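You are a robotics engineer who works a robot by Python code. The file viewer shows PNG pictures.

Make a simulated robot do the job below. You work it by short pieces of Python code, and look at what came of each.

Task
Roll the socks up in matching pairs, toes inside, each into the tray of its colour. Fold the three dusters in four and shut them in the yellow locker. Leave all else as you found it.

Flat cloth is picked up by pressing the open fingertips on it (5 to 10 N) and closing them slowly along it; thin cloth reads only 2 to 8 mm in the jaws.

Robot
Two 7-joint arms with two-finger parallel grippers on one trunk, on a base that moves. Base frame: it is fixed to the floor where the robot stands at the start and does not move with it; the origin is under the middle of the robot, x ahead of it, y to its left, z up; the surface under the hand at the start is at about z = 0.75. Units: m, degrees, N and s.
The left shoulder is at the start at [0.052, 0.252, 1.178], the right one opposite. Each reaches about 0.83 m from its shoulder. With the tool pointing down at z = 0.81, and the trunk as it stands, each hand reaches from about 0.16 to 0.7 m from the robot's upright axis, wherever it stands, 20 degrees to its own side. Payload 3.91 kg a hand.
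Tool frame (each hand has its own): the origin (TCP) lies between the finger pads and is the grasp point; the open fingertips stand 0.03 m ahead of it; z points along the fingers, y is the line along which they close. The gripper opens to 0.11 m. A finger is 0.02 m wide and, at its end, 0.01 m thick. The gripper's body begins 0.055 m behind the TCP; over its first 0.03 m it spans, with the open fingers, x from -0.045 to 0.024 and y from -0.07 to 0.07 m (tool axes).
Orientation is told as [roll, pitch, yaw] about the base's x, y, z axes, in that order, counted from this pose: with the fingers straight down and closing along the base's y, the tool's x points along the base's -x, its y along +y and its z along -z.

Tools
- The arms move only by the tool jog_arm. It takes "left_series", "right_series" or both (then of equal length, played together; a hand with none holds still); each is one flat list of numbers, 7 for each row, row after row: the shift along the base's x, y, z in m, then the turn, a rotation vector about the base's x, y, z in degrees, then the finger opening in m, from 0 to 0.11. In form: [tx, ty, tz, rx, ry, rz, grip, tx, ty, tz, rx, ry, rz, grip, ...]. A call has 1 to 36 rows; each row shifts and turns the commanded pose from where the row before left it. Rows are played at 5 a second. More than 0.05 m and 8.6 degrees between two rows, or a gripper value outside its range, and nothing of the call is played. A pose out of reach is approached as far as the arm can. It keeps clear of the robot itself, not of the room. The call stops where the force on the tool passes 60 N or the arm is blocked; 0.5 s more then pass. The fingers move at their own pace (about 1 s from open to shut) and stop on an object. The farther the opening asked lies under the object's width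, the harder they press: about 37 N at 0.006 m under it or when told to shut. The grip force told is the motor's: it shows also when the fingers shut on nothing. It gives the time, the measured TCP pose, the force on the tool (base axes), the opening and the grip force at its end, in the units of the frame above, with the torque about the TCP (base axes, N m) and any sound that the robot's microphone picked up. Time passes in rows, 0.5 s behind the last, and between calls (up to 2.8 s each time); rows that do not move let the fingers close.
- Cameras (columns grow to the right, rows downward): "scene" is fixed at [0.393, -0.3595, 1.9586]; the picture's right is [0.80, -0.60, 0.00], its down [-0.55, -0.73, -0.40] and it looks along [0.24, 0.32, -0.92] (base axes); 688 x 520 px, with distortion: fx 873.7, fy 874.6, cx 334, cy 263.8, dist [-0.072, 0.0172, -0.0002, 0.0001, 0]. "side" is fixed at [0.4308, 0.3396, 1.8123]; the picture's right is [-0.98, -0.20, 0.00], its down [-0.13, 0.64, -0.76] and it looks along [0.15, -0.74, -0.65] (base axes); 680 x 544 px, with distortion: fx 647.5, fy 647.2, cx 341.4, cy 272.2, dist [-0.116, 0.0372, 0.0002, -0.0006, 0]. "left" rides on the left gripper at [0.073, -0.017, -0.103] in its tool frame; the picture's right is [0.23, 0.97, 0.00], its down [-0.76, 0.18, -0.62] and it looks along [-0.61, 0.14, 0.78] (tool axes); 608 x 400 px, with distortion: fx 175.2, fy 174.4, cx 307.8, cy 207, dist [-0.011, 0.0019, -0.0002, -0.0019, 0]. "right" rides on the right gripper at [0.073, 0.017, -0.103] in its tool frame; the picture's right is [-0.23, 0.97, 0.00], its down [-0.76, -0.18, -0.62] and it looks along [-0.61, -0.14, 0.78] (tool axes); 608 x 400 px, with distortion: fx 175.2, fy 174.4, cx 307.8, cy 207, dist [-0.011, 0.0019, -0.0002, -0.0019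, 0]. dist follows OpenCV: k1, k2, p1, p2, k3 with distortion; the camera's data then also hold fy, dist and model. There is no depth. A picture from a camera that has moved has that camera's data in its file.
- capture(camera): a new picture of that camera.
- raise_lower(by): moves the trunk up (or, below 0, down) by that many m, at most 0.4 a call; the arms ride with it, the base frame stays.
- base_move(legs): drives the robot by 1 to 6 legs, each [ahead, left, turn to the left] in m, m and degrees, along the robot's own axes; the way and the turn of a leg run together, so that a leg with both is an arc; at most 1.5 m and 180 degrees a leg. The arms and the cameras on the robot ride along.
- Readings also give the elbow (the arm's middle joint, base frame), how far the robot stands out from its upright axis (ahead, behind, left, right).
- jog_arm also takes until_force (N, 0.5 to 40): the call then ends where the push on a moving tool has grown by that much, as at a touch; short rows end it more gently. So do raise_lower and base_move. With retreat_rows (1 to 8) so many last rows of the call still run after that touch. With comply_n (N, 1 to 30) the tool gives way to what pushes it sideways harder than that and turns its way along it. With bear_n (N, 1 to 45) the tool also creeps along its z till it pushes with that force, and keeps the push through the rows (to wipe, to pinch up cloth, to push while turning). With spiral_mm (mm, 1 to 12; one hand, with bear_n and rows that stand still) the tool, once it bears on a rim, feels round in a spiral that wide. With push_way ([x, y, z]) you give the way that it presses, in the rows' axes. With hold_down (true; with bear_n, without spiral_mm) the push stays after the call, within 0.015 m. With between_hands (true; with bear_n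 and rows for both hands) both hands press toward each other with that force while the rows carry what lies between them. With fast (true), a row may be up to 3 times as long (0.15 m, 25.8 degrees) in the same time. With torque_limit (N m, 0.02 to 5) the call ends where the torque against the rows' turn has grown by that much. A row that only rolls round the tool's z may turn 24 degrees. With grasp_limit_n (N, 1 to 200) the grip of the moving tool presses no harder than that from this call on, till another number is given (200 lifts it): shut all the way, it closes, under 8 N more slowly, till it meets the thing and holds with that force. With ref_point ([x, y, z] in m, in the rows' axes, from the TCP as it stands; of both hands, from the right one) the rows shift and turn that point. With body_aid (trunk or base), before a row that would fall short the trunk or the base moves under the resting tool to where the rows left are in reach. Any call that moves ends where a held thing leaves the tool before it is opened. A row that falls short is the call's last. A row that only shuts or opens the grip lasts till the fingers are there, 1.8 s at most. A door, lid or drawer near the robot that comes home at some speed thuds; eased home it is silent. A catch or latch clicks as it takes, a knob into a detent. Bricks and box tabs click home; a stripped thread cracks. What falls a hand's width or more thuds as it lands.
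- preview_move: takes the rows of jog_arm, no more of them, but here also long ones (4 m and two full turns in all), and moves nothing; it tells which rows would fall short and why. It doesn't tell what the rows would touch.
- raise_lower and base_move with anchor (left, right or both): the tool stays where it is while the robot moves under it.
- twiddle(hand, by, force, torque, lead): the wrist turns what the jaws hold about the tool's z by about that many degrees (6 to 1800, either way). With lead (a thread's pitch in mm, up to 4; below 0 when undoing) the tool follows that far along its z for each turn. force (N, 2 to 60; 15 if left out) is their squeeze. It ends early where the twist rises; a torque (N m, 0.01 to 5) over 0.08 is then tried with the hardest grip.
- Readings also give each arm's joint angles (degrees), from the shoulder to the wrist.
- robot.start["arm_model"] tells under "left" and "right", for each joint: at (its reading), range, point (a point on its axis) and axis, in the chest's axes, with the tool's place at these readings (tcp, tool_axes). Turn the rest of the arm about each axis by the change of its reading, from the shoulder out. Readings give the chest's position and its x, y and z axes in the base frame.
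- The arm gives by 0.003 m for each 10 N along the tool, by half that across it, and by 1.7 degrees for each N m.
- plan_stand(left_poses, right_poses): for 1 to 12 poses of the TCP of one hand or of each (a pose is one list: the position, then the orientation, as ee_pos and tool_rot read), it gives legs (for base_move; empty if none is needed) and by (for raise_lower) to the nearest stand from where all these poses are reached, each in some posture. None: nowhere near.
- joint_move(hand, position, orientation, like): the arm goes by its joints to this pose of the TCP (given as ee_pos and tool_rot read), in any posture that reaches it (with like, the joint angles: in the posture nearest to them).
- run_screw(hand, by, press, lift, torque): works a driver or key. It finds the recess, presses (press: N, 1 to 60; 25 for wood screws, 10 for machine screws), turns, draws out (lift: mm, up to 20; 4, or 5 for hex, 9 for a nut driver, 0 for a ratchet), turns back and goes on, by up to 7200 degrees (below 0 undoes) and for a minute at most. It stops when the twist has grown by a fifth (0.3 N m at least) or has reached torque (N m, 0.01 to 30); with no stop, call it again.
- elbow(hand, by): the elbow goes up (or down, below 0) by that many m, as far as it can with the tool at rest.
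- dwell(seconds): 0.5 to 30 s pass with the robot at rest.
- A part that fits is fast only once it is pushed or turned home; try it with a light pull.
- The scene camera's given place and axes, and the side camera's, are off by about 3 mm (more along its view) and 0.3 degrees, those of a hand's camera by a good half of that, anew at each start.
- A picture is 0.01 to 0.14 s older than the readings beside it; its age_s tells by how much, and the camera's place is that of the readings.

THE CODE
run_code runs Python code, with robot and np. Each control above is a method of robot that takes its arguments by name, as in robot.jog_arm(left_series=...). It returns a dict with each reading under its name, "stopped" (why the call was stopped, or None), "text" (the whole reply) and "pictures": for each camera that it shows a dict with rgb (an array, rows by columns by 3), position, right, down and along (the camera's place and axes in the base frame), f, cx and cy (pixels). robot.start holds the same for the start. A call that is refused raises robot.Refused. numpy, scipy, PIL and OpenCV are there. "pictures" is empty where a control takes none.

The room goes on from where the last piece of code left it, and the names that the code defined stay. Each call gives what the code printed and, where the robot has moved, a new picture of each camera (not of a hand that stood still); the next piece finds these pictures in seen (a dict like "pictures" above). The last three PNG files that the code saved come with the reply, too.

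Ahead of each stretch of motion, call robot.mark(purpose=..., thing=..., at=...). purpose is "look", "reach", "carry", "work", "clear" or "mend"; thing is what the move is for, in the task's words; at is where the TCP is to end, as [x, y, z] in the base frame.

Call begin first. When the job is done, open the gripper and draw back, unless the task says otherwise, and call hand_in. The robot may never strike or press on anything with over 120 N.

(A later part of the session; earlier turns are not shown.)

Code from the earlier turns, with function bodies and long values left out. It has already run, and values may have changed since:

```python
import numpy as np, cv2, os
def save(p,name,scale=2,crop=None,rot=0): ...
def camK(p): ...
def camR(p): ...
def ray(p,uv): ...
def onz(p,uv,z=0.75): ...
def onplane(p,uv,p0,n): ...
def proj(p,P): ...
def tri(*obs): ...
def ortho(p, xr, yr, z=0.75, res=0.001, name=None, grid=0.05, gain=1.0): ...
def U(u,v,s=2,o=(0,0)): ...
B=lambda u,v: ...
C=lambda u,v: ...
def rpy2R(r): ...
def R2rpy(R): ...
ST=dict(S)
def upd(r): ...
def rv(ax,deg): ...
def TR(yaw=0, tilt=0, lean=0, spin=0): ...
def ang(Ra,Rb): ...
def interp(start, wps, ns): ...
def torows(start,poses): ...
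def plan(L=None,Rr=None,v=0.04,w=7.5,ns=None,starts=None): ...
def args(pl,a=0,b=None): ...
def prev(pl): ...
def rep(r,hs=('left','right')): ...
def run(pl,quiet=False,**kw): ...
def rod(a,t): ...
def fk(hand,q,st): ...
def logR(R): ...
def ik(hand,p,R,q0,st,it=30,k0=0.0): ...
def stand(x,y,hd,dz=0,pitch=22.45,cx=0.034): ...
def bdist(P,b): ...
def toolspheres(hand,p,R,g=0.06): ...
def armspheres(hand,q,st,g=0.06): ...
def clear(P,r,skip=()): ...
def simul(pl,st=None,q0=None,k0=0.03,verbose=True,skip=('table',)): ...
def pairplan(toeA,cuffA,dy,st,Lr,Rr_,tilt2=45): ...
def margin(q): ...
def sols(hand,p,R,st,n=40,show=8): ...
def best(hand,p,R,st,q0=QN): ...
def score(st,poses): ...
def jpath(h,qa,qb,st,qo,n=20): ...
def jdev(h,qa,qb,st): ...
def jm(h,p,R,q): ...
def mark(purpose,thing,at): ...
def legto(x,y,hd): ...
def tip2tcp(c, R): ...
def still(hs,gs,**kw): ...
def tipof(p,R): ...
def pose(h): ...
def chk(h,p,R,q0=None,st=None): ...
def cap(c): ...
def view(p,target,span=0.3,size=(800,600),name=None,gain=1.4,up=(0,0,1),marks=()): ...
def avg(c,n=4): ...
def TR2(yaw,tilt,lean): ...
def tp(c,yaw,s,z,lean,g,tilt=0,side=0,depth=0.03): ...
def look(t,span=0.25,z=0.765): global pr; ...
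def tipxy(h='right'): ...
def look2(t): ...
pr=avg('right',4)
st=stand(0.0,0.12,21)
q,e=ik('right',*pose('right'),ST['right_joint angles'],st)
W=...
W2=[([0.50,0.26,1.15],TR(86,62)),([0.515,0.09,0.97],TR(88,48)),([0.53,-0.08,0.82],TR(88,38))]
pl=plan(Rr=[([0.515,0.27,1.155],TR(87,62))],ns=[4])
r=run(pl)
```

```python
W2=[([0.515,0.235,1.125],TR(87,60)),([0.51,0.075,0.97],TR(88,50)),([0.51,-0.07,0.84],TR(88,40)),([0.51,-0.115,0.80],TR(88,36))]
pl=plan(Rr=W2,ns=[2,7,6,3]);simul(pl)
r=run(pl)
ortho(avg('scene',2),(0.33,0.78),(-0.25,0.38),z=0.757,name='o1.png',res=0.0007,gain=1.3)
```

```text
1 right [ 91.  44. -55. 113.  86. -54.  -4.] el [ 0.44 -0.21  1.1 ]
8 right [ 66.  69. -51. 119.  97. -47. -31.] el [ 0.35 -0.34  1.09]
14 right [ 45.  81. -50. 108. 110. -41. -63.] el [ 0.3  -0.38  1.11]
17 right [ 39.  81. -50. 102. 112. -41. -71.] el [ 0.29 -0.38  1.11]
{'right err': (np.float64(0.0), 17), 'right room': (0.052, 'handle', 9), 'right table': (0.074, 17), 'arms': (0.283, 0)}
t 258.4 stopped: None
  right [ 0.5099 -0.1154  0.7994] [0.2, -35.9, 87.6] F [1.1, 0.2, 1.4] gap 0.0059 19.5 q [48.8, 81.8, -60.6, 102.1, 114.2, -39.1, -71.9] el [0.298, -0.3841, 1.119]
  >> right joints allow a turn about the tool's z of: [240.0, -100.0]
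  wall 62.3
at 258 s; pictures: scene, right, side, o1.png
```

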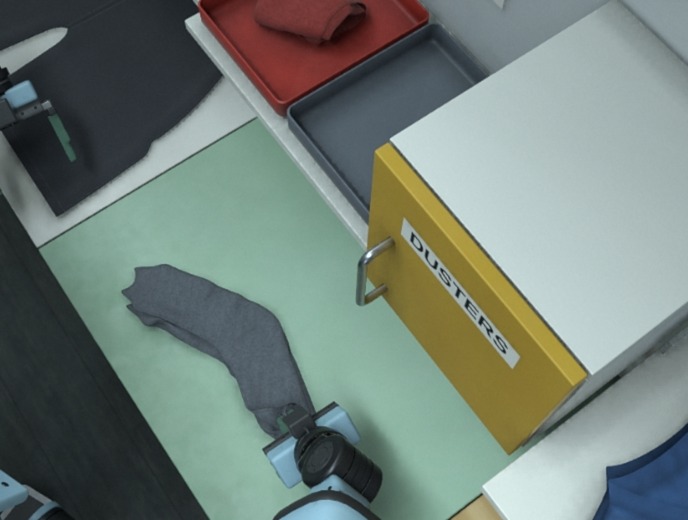

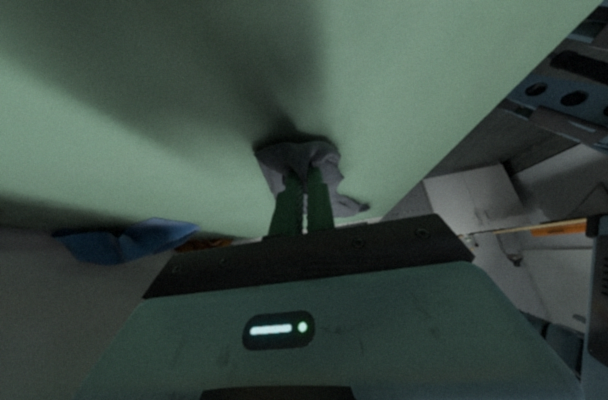

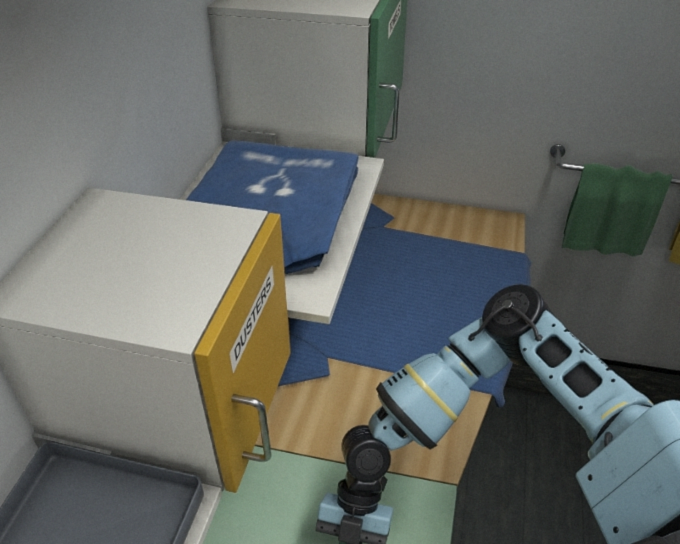

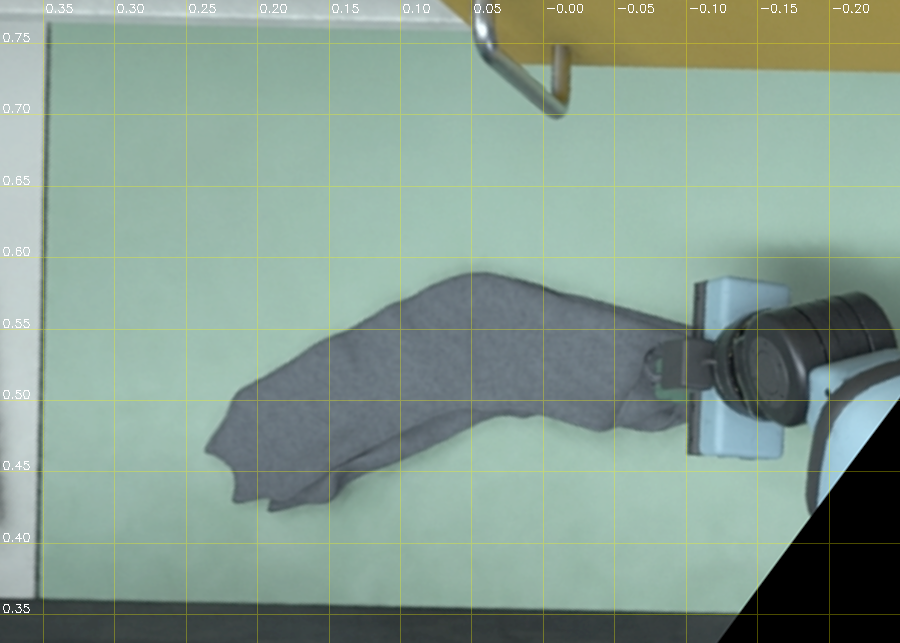

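```python
c=np.array([0.457,0.19])
W=[([0.51,-0.145,0.815],TR(82,58),0),([0.51,-0.155,0.813],TR(82,60),0.03),([0.51,-0.185,0.83],TR(80,55),0.05),([0.5,-0.1,0.89],TR(65,30),0.05),tp(c,38,0.05,0.83,0,0.05,8),tp(c,28,0,0.80,0,0.05,0)]
pl=plan(Rr=W,ns=[3,3,2,4,6,3]);simul(pl)
mark('mend','grey socks',W[-1][0]);r=run(pl)
look([0.47,0.19,0.76],0.25,z=0.757)
```

```text
2 right [  21.   84.  -40.   93.  163.  -42. -118.] el [ 0.28 -0.4   1.12]
5 right [   6.   80.  -22.   91.  160.  -46. -116.] el [ 0.26 -0.4   1.1 ]
7 right [   7.   91.  -31.   93.  163.  -43. -123.] el [ 0.28 -0.4   1.16]
11 right [ -3. 111. -13. 124.  94. -17. -14.] el [ 0.32 -0.36  1.27]
18 right [-62. 146.  60. 110.  77. -59.  64.] el [ 0.47 -0.15  1.19]
21 right [-65. 146.  64. 102.  83. -64.  73.] el [ 0.47 -0.15  1.18]
{'right err': (np.float64(0.136), 21), 'right room': (0.074, 'handle', 21), 'right table': (0.034, 5), 'arms': (0.221, 19)}
t 265.5 stopped: None
  right [0.4569 0.1904 0.8303] [-0.2, -0.1, 28.3] F [0.4, -0.1, 0.0] gap 0.0498 0.2 q [68.4, 22.6, -61.0, 100.5, 51.0, -103.4, 55.2] el [0.399, -0.1078, 0.9681]
  >> right joints allow a turn about the tool's z of: [130.0, -240.0]
  wall 44.3
at 265 s; pictures: scene, right, side, a.png, o2.png
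```

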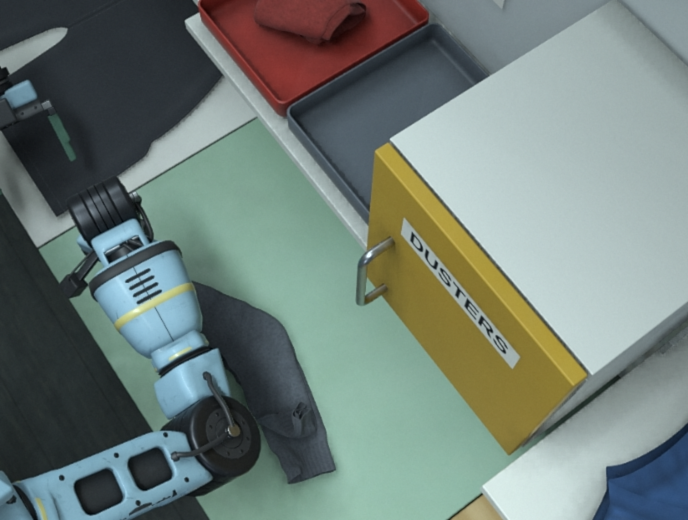

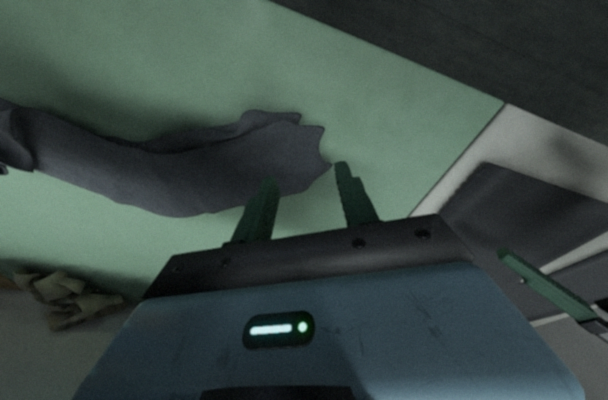

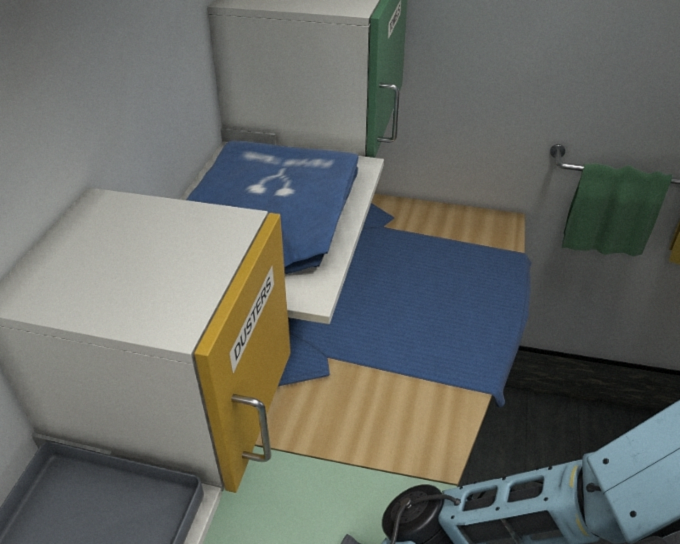

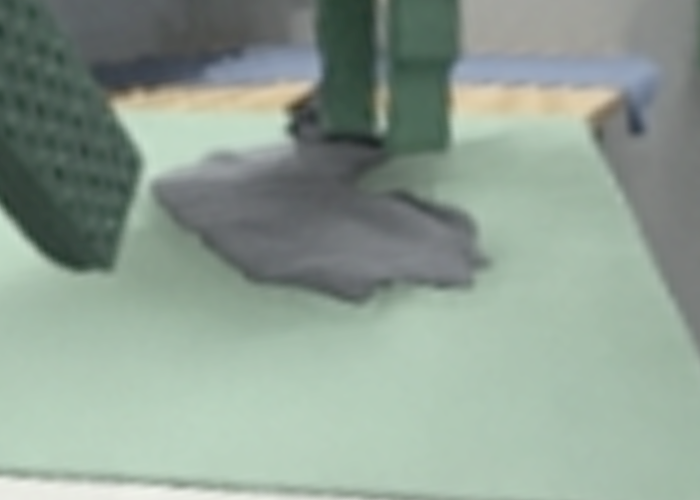

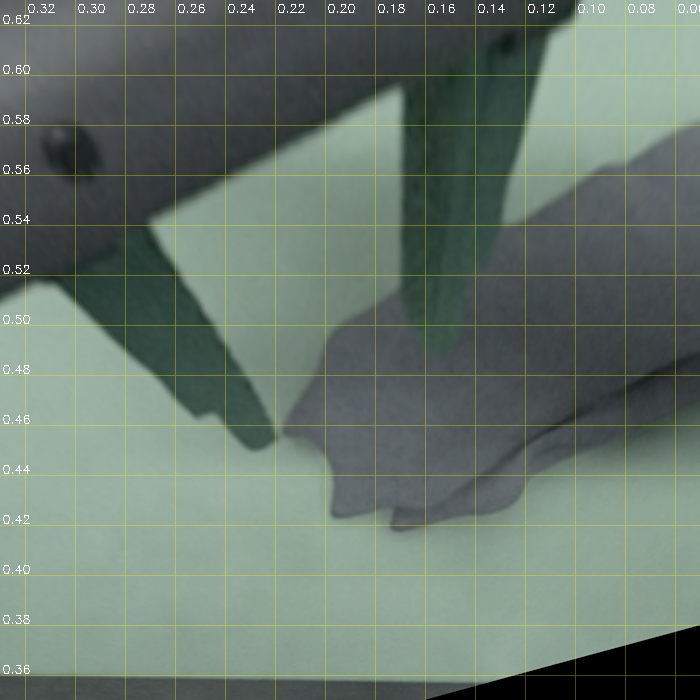

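```python
def safe(pl,room=0.02,**kw):
    import io,contextlib
    f=io.StringIO()
    with contextlib.redirect_stdout(f): simul(pl,verbose=False,**kw)
    s=f.getvalue();print(s,end='');w=eval(s,{'np':np})
    ok=all(v[0]<0.004 for k,v in w.items() if 'err' in k) and all(v[0]>=room for k,v in w.items() if 'room' in k) and all(v[0]>=0.008 for k,v in w.items() if 'table' in k) and w['arms'][0]>0.0
    if not ok: simul(pl,**kw);raise RuntimeError('plan not safe')
    return pl
c=np.array([0.4526,0.172])
W=[tp(c,28,-0.002,0.775,-4,0.058),tp(c,28,0,0.759,-4,0.058)]
pl=safe(plan(Rr=W,ns=[2,2]));mark('mend','grey socks',W[-1][0]);r=run(pl)
r=still(('right',),[0.058]*4+[0.049,0.04,0.031,0.022,0.013,0.004,0,0],bear_n=7)
look2([0.46,0.16,0.77])
```

```text
{'right err': (np.float64(0.0), 3), 'right room': (0.168, 'handle', 0), 'right table': (0.09, 3), 'arms': (0.169, 0)}
t 266.7 stopped: None
  right [0.4516 0.174  0.789 ] [-3.7, 0.0, 27.8] F [0.3, -0.1, 0.2] gap 0.0577 0.0 q [65.3, 23.7, -64.2, 99.3, 46.2, -101.0, 55.2] el [0.3882, -0.1179, 0.9559]
  >> right joints allow a turn about the tool's z of: [140.0, -240.0]
  wall 3.1
t 269.8 stopped: None
  right [0.4519 0.1737 0.7823] [-4.0, -0.1, 28.0] F [-0.1, -1.1, 7.4] gap 0.0064 21.6 q [64.9, 23.5, -64.5, 98.4, 45.4, -100.3, 54.6] el [0.3859, -0.1171, 0.9541]
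  >> right joints allow a turn about the tool's z of: [160.0, -240.0]
at 270 s; pictures: scene, right, side, a.png, b.png
```

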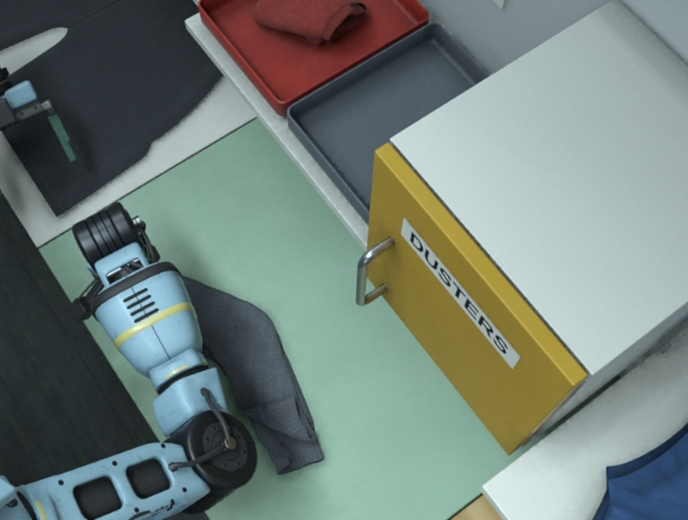

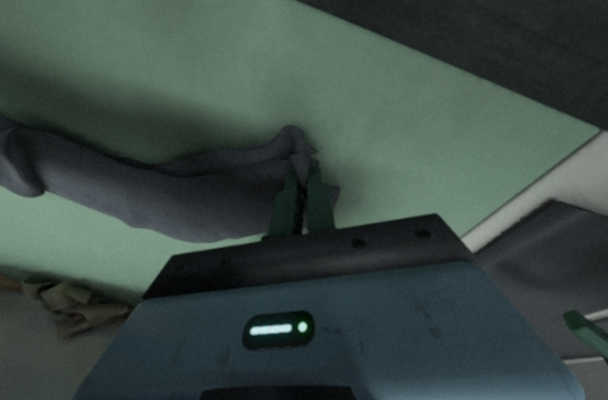

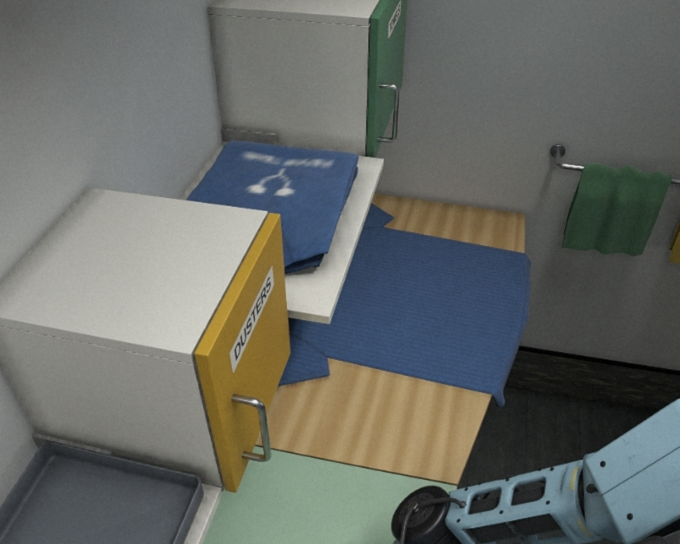

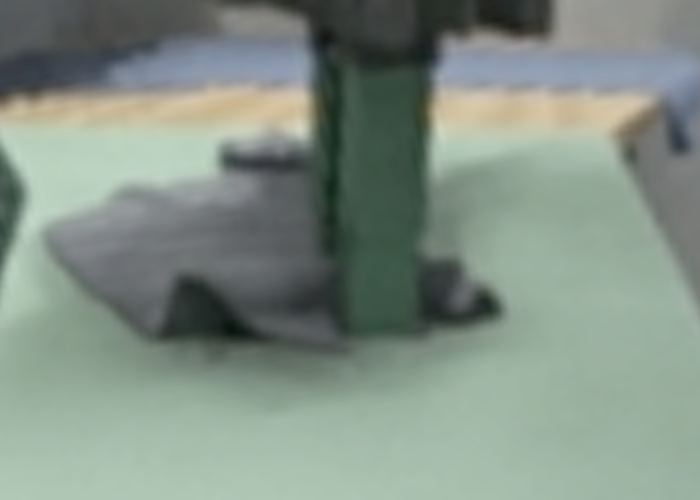

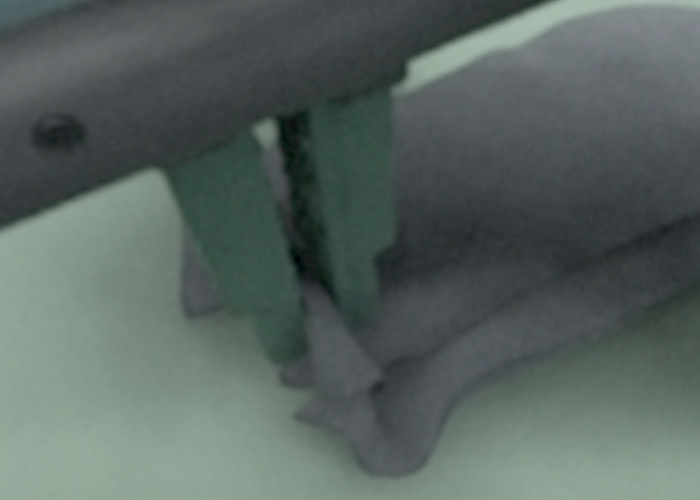

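```python
c=tipxy();print(c)
W=[tp(c,28,0.004,0.778,12,0),tp(c,28,0.028,0.787,35,0),tp(c,28,0.056,0.775,57,0)]
pl=safe(plan(Rr=W,ns=[3,3,3]))
mark('work','grey socks',W[-1][0]);r=run(pl)
look2([0.475,0.13,0.77])
```

```text
[0.45292858 0.17187678]
{'right err': (np.float64(0.0), 8), 'right room': (0.101, 'shelf', 6), 'right table': (0.017, 8), 'arms': (0.178, 0)}
t 272.0 stopped: None
  right [0.4908 0.0993 0.79  ] [57.5, -0.1, 28.1] F [2.0, -0.3, 1.8] gap 0.0062 20.8 q [44.1, 37.5, -31.8, 83.9, 100.1, -76.7, 4.1] el [0.3239, -0.229, 0.9329]
  >> right joints allow a turn about the tool's z of: [170.0, -170.0]
  wall 44.8
at 272 s; pictures: scene, right, side, a.png, b.png
```

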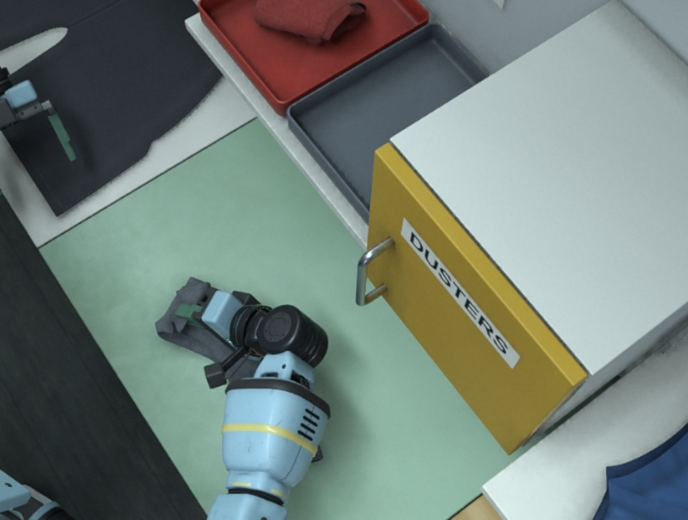

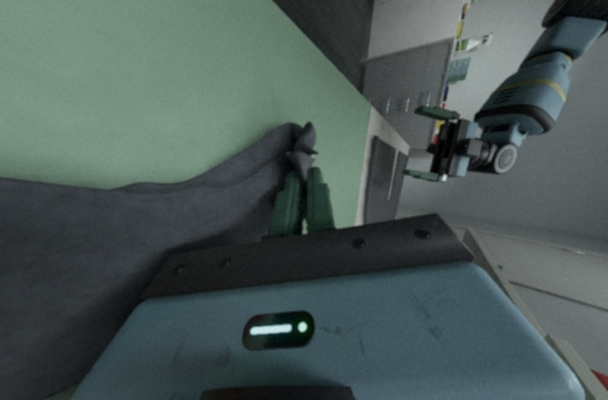

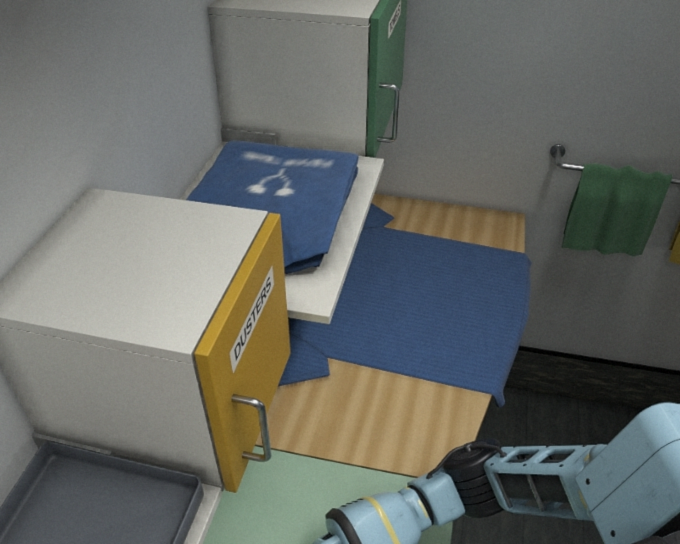

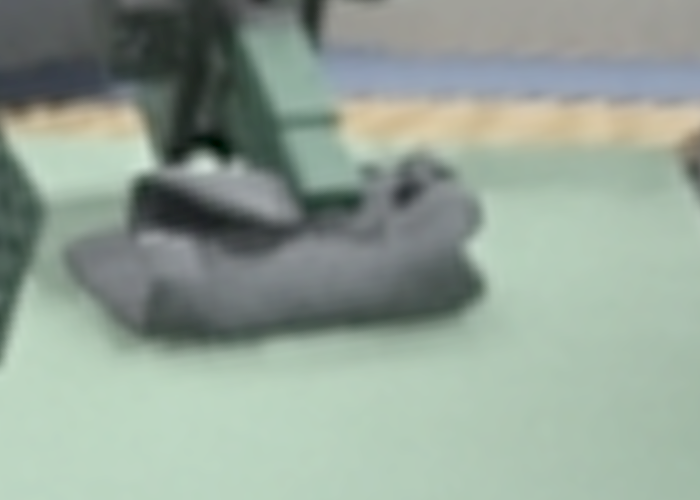

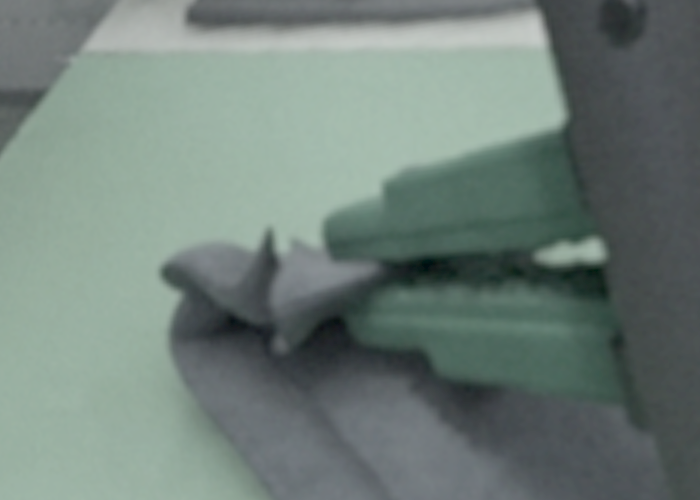

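```python
c2=tipxy()
W=[tp(c2,28,0.004,0.772,56,0),tp(c2,28,0.004,0.775,56,0.02),tp(c2,28,0.03,0.785,50,0.026,4),tp(c2,28,0.008,0.802,20,0.04,12,side=-0.008),tp(c2,28,-0.015,0.802,-4,0.045,12,side=-0.01)]
pl=safe(plan(Rr=W,ns=[1,3,2,4,3]))
mark('work','grey socks',W[-1][0]);r=run(pl)
look([0.48,0.13,0.765],0.2,z=0.762);view(pr,[0.475,0.13,0.765],0.16,name='b.png',size=(700,500),gain=1.7)
```

```text
{'right err': (np.float64(0.0), 12), 'right room': (0.086, 'locker', 6), 'right table': (0.016, 0), 'arms': (0.229, 12)}
t 275.3 stopped: None
  right [0.4563 0.1301 0.8312] [-4.6, -11.8, 28.5] F [0.6, 0.3, -0.2] gap 0.0434 0.1 q [60.2, 32.8, -58.5, 116.5, 37.7, -102.3, 55.8] el [0.375, -0.1747, 0.9559]
  >> right joints allow a turn about the tool's z of: [150.0, -270.0]
  wall 40.5
at 275 s; pictures: scene, right, side, a.png, o2.png, b.png
```

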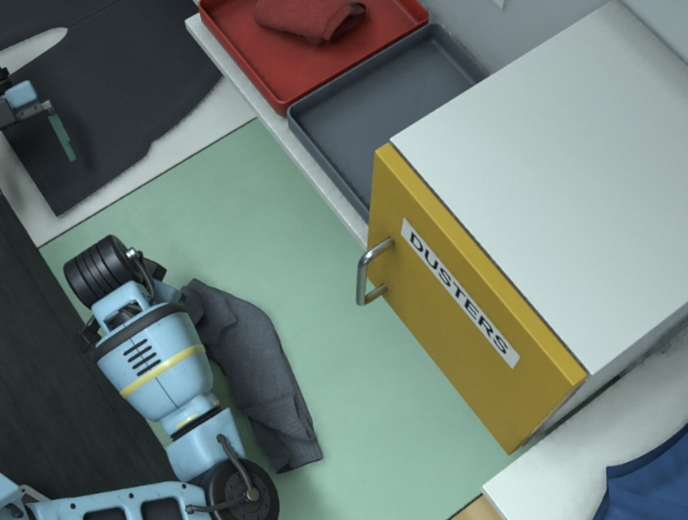

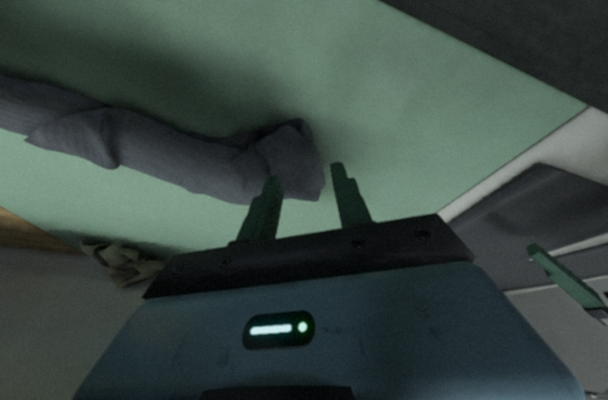

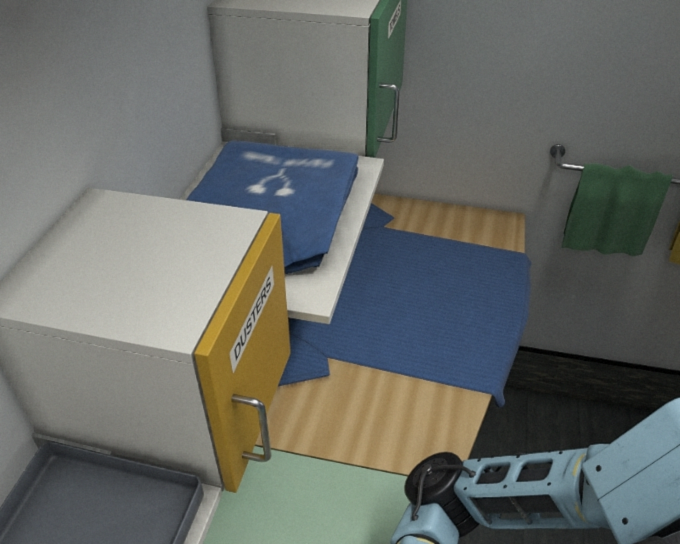

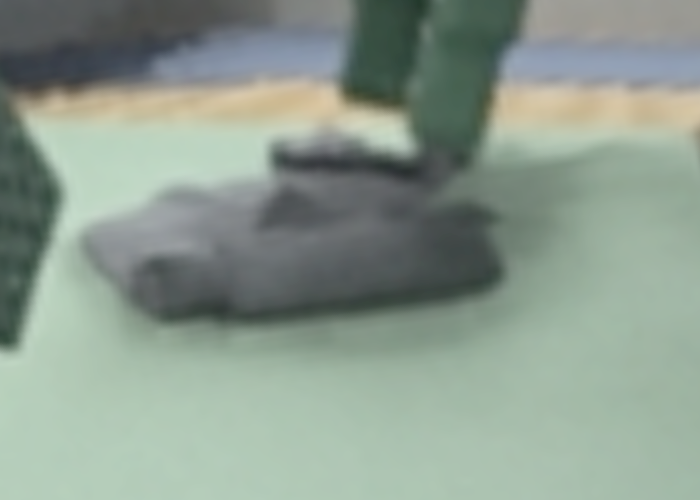

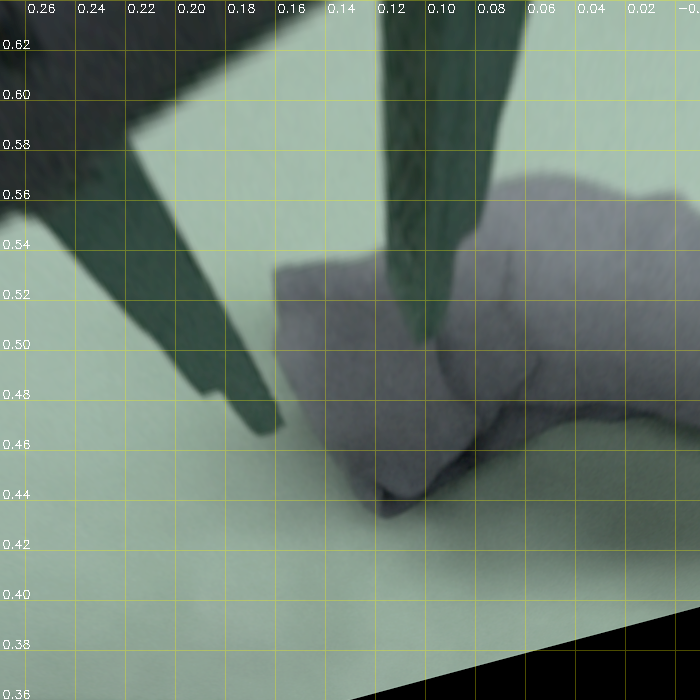

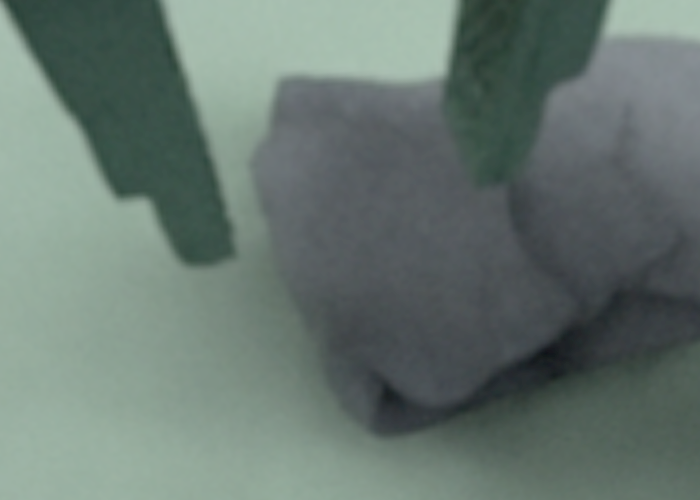

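```python
c=np.array([0.478,0.147])
W=[tp(c,25,0.015,0.787,-18,0.05,10),tp(c,25,0.02,0.7635,-18,0.05,10),tp(c,25,0.014,0.760,-18,0.014,10),tp(c,25,0.013,0.760,-18,0.0,10),
   tp(c,25,0.006,0.781,0,0,10),tp(c,24,0.024,0.792,30,0,10),tp(c,22,0.05,0.779,61,0,6)]
pl=safe(plan(Rr=W,ns=[2,2,4,3,3,4,4]))
mark('work','grey socks',W[-1][0]);r=run(pl)
look2([0.5,0.1,0.77])
```

```text
{'right err': (np.float64(0.0), 21), 'right room': (0.105, 'locker', 19), 'right table': (0.012, 21), 'arms': (0.191, 8)}
t 285.3 stopped: None
  right [0.5033 0.074  0.794 ] [61.4, -3.4, 16.6] F [1.9, 0.2, 2.0] gap 0.0062 16.7 q [36.0, 41.4, -25.6, 88.2, 104.2, -66.7, 3.3] el [0.2949, -0.2609, 0.934]
  >> right joints allow a turn about the tool's z of: [200.0, -170.0]
  wall 141.3
at 285 s; pictures: scene, right, side, a.png, b.png
```

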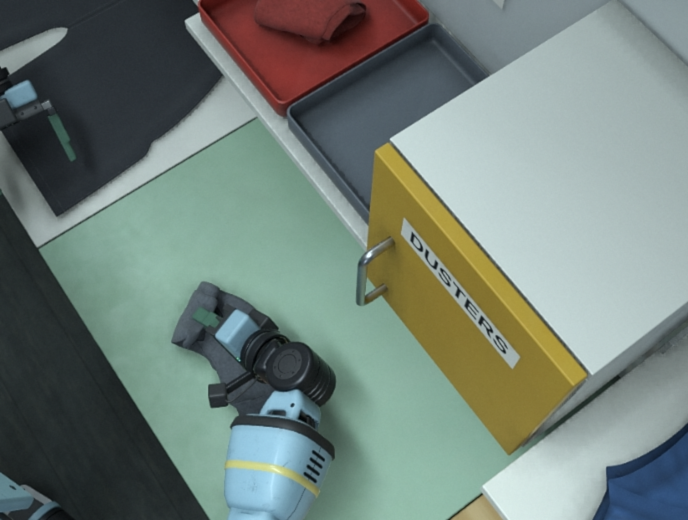

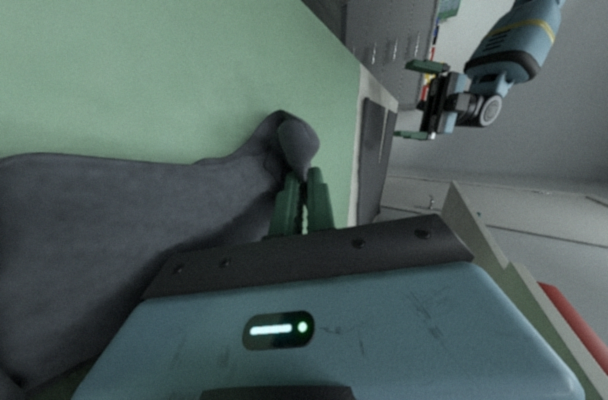

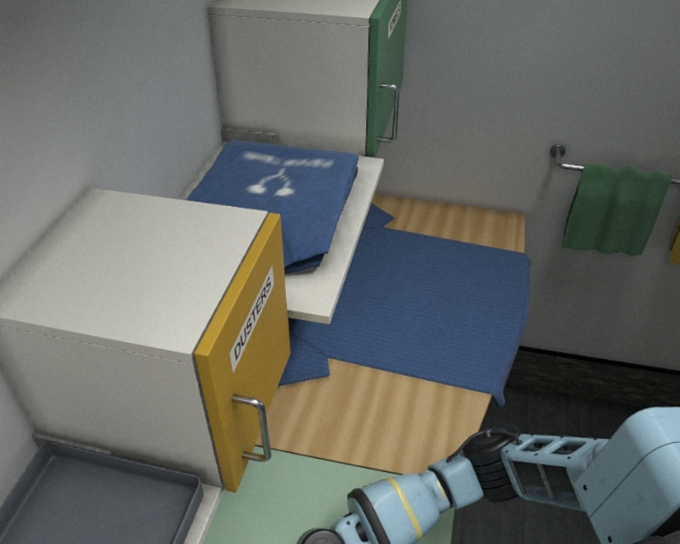

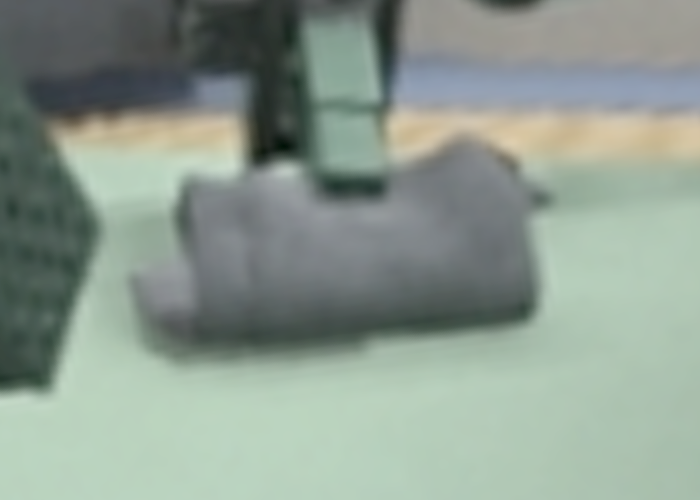

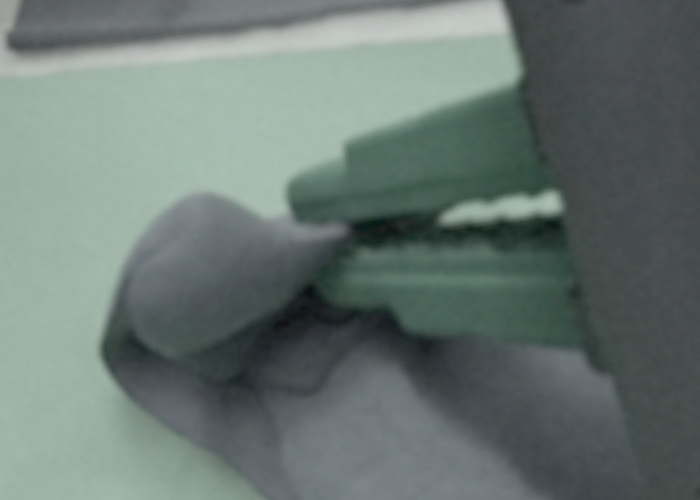

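```python
c2=tipxy()
W=[tp(c2,24,0.004,0.797,61,0,6),tp(c2,26,0.024,0.777,59,0,6,side=0.004),tp(c2,26,0.024,0.778,59,0.02,6,side=0.004),tp(c2,26,0.048,0.789,53,0.028,10),tp(c2,20,0.022,0.808,20,0.044,16,side=-0.008),tp(c2,16,0.0,0.808,-4,0.052,12,side=-0.01)]
pl=safe(plan(Rr=W,ns=[2,3,3,2,4,3]))
mark('work','grey socks',W[-1][0]);r=run(pl)
look([0.5,0.08,0.765],0.2,z=0.765);view(pr,[0.5,0.09,0.765],0.16,name='b.png',size=(700,500),gain=1.7)
```

```text
{'right err': (np.float64(0.0), 17), 'right room': (0.087, 'handle', 11), 'right table': (0.014, 4), 'arms': (0.257, 17)}
t 289.6 stopped: None
  right [0.4805 0.097  0.837 ] [-4.2, -11.7, 16.4] F [0.0, -0.2, 0.2] gap 0.0524 0.0 q [58.5, 35.7, -53.1, 116.0, 38.7, -104.0, 62.1] el [0.3721, -0.194, 0.9592]
  >> right joints allow a turn about the tool's z of: [130.0, -260.0]
  wall 38.6
at 290 s; pictures: scene, right, side, a.png, o2.png, b.png
```

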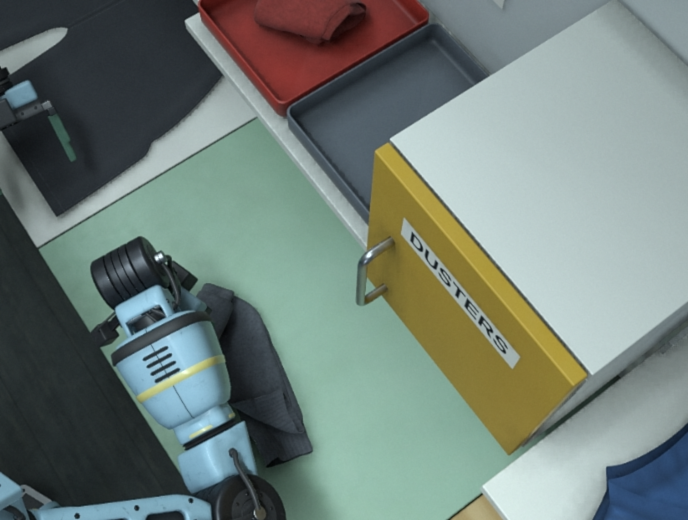

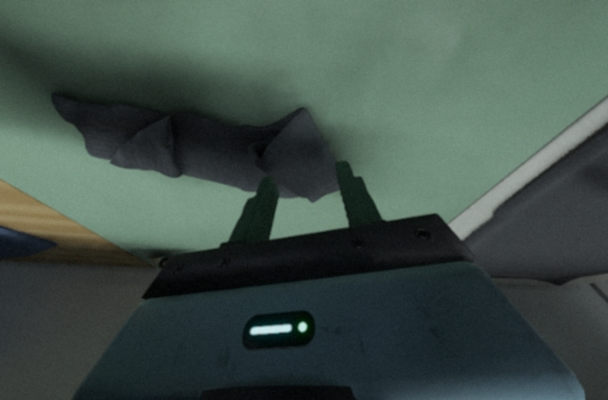

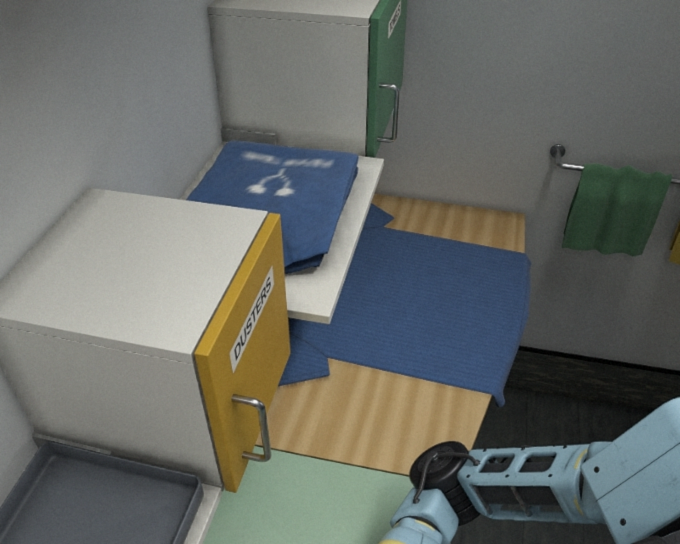

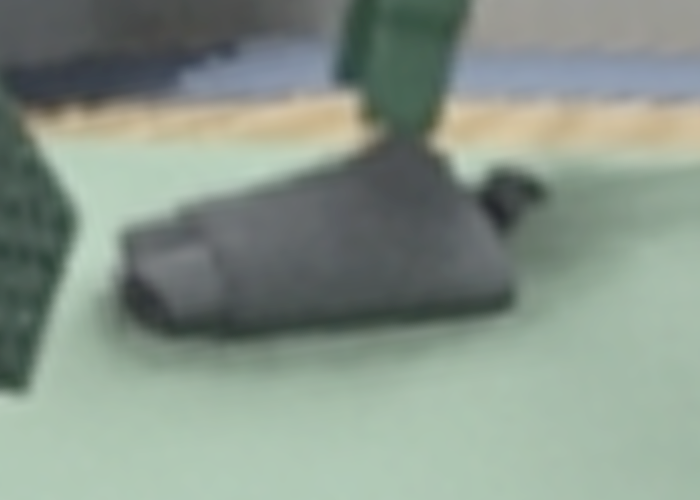

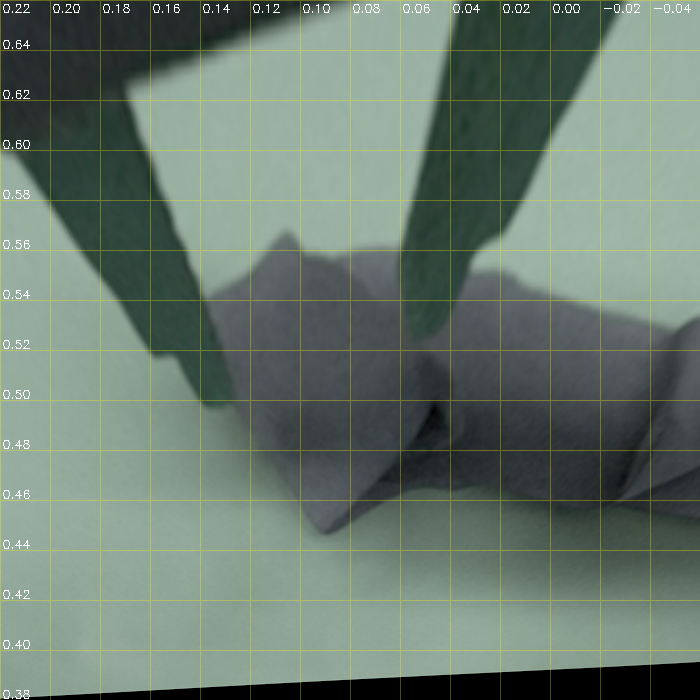

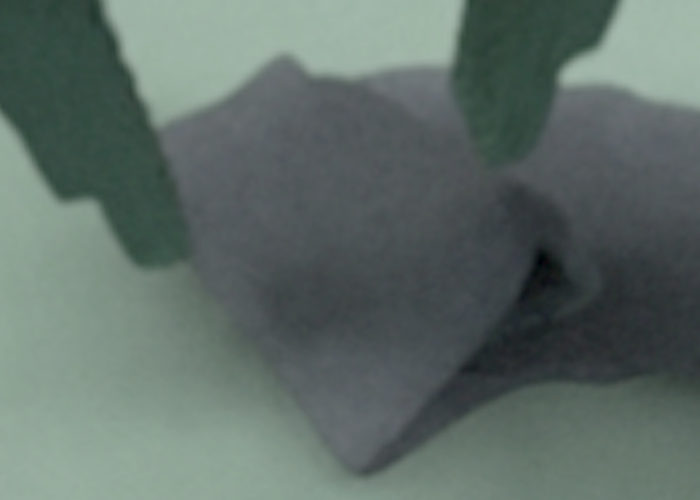

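```python
ortho(avg('scene',4),(0.4,0.62),(-0.2,0.16),z=0.76,res=0.0003,name='o1.png',gain=1.6,grid=0.02)
view(avg('right',5),[0.49,-0.03,0.765],0.25,name='b.png',size=(900,500),gain=1.9)
```

```text
at 290 s; pictures: o1.png, b.png
```

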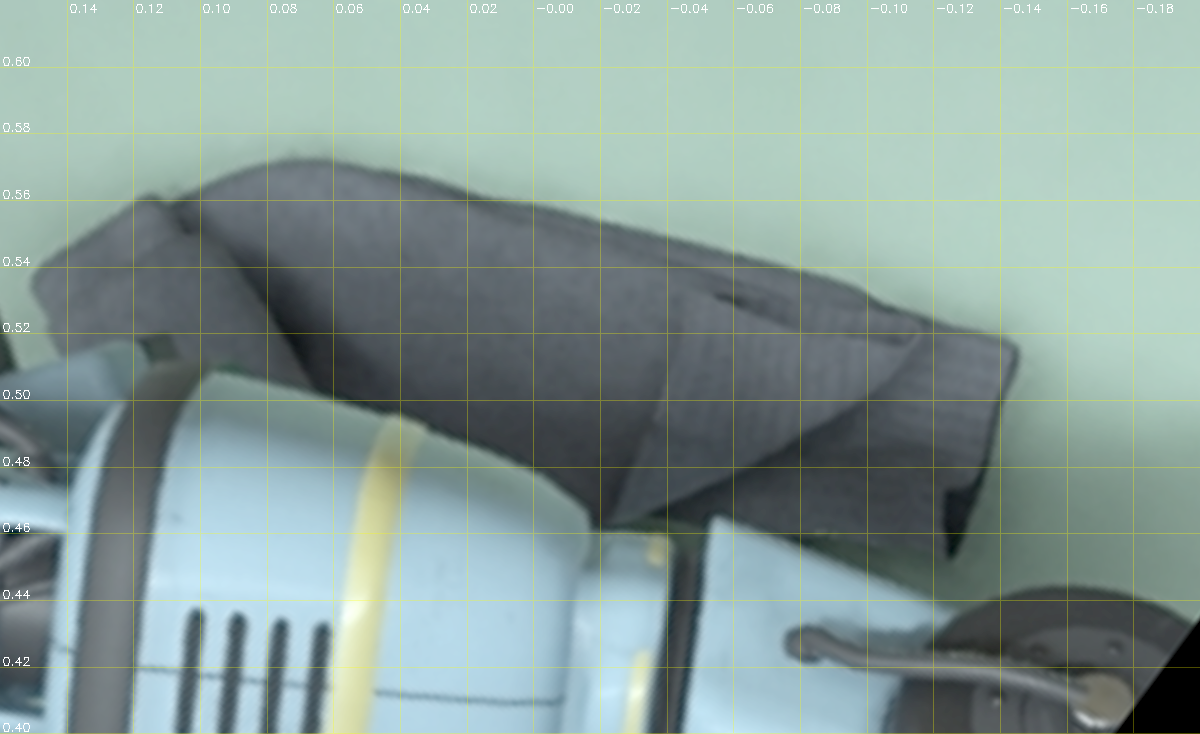

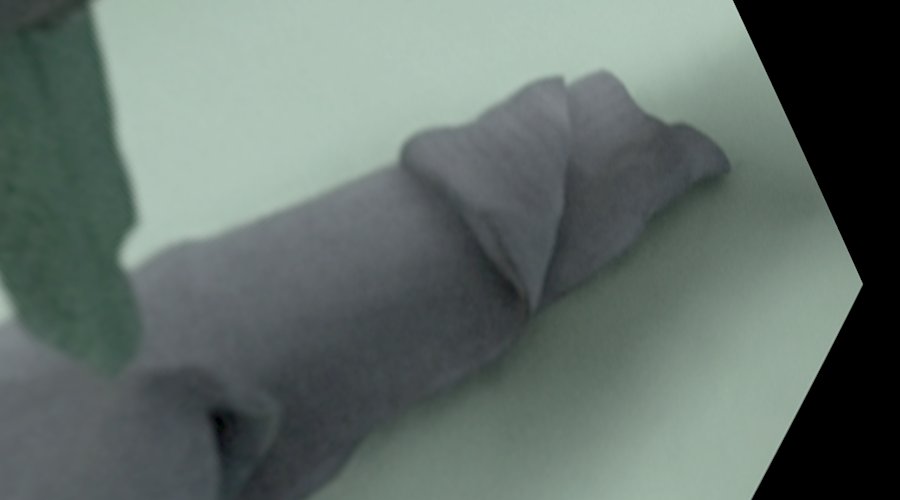

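```python
c=np.array([0.492,0.114])
W1=[tp(c,22,0.019,0.797,-21,0.06,12),tp(c,22,0.023,0.7665,-21,0.06,12),tp(c,22,0.02,0.7625,-21,0.018,12),tp(c,22,0.019,0.7625,-21,0.0,12)]
c3=np.array([0.499,0.0965])+0.02*np.array([0.1,1.0])
W2=[tp(c3,18,0.0,0.78,-10,0,12),tp(c3,8,0.014,0.796,15,0,12),tp(c3,0,0.035,0.797,38,0,10),tp(c3+0.058*np.array([0.12,-0.99]),-10,0,0.783,62,0,6)]
pl=safe(plan(Rr=W1+W2,ns=[3,3,4,3,2,4,4,4]))
mark('work','grey socks',W2[-1][0]);r=run(pl)
look2([0.51,0.06,0.775])
```

```text
{'right err': (np.float64(0.0), 26), 'right room': (0.128, 'handle', 20), 'right table': (0.014, 26), 'arms': (0.222, 13)}
t 295.8 stopped: None
  right [0.5006 0.0336 0.796 ] [62.6, -3.0, -15.4] F [1.9, 0.4, 2.0] gap 0.0098 30.2 q [15.5, 50.7, -19.6, 106.7, 95.7, -30.4, 26.1] el [0.2308, -0.3299, 0.9579]
  >> right joints allow a turn about the tool's z of: [190.0, -200.0]
  wall 154.7
at 296 s; pictures: scene, right, side, a.png, b.png
```

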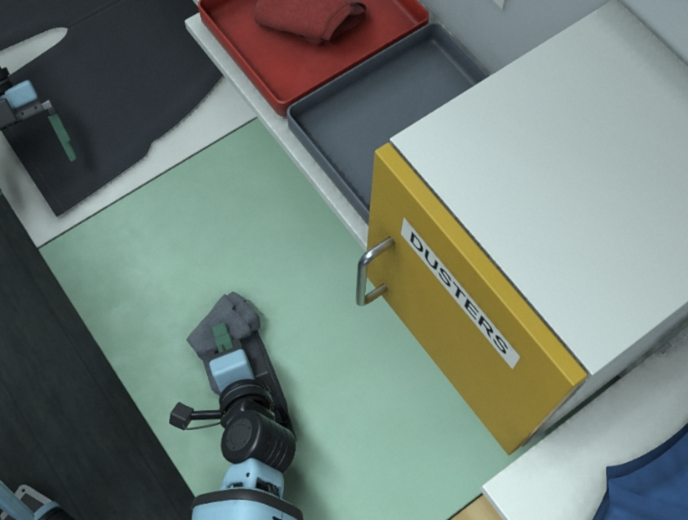

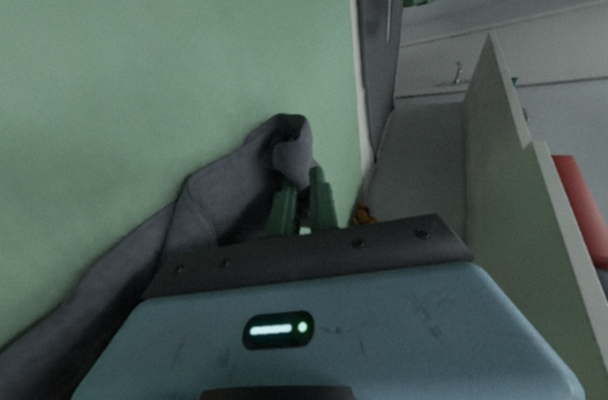

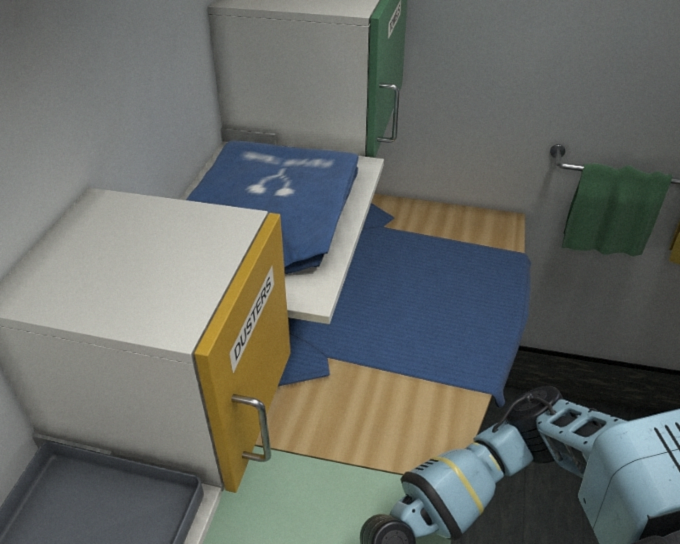

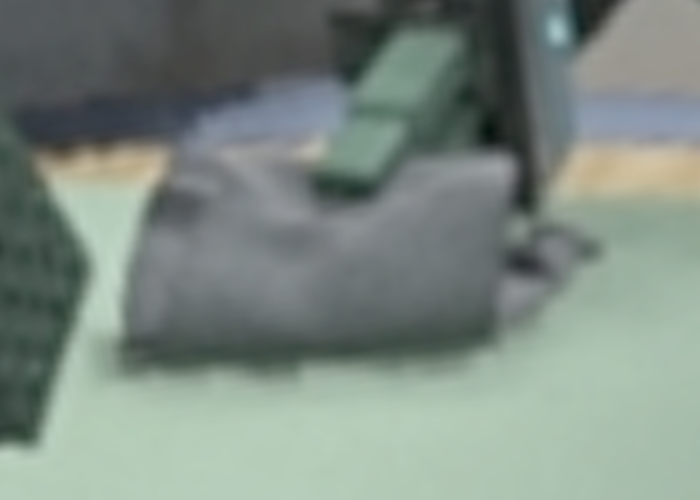

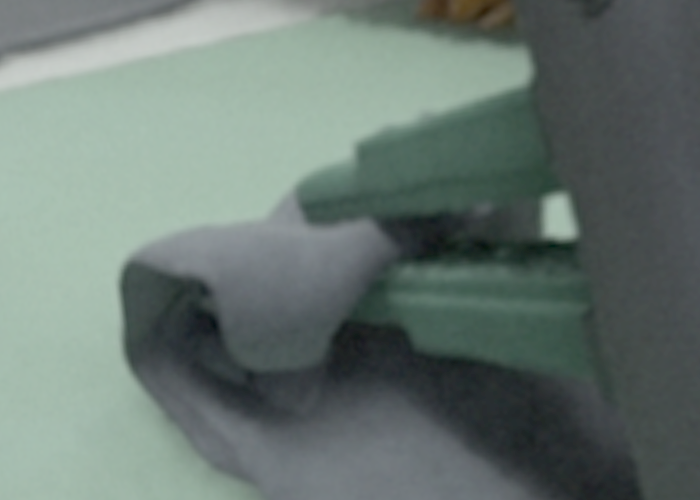

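```python
c2=tipxy()
W=[tp(c2,-8,-0.012,0.779,60,0,6),tp(c2,-8,-0.012,0.781,60,0.026,6),tp(c2,-8,0.014,0.794,56,0.034,8),tp(c2,-8,-0.005,0.814,22,0.055,14,side=-0.008),tp(c2,-6,-0.022,0.814,-4,0.064,14,side=-0.01)]
pl=safe(plan(Rr=W,ns=[2,3,2,4,4]))
mark('work','grey socks',W[-1][0]);r=run(pl)
look([0.49,0.05,0.77],0.2,z=0.768);view(pr,[0.5,0.06,0.77],0.18,name='b.png',size=(700,500),gain=1.7)
```

```text
{'right err': (np.float64(0.0), 15), 'right room': (0.142, 'handle', 9), 'right table': (0.013, 0), 'arms': (0.269, 15)}
t 299.9 stopped: None
  right [0.4938 0.0852 0.844 ] [-4.3, -13.9, -5.0] F [0.0, 0.2, -0.1] gap 0.0644 0.2 q [58.1, 33.9, -50.3, 114.3, 35.4, -109.7, 79.8] el [0.3709, -0.1858, 0.954]
  >> right joints allow a turn about the tool's z of: [100.0, -280.0]
  wall 40.3
at 300 s; pictures: scene, right, side, a.png, o2.png, b.png
```

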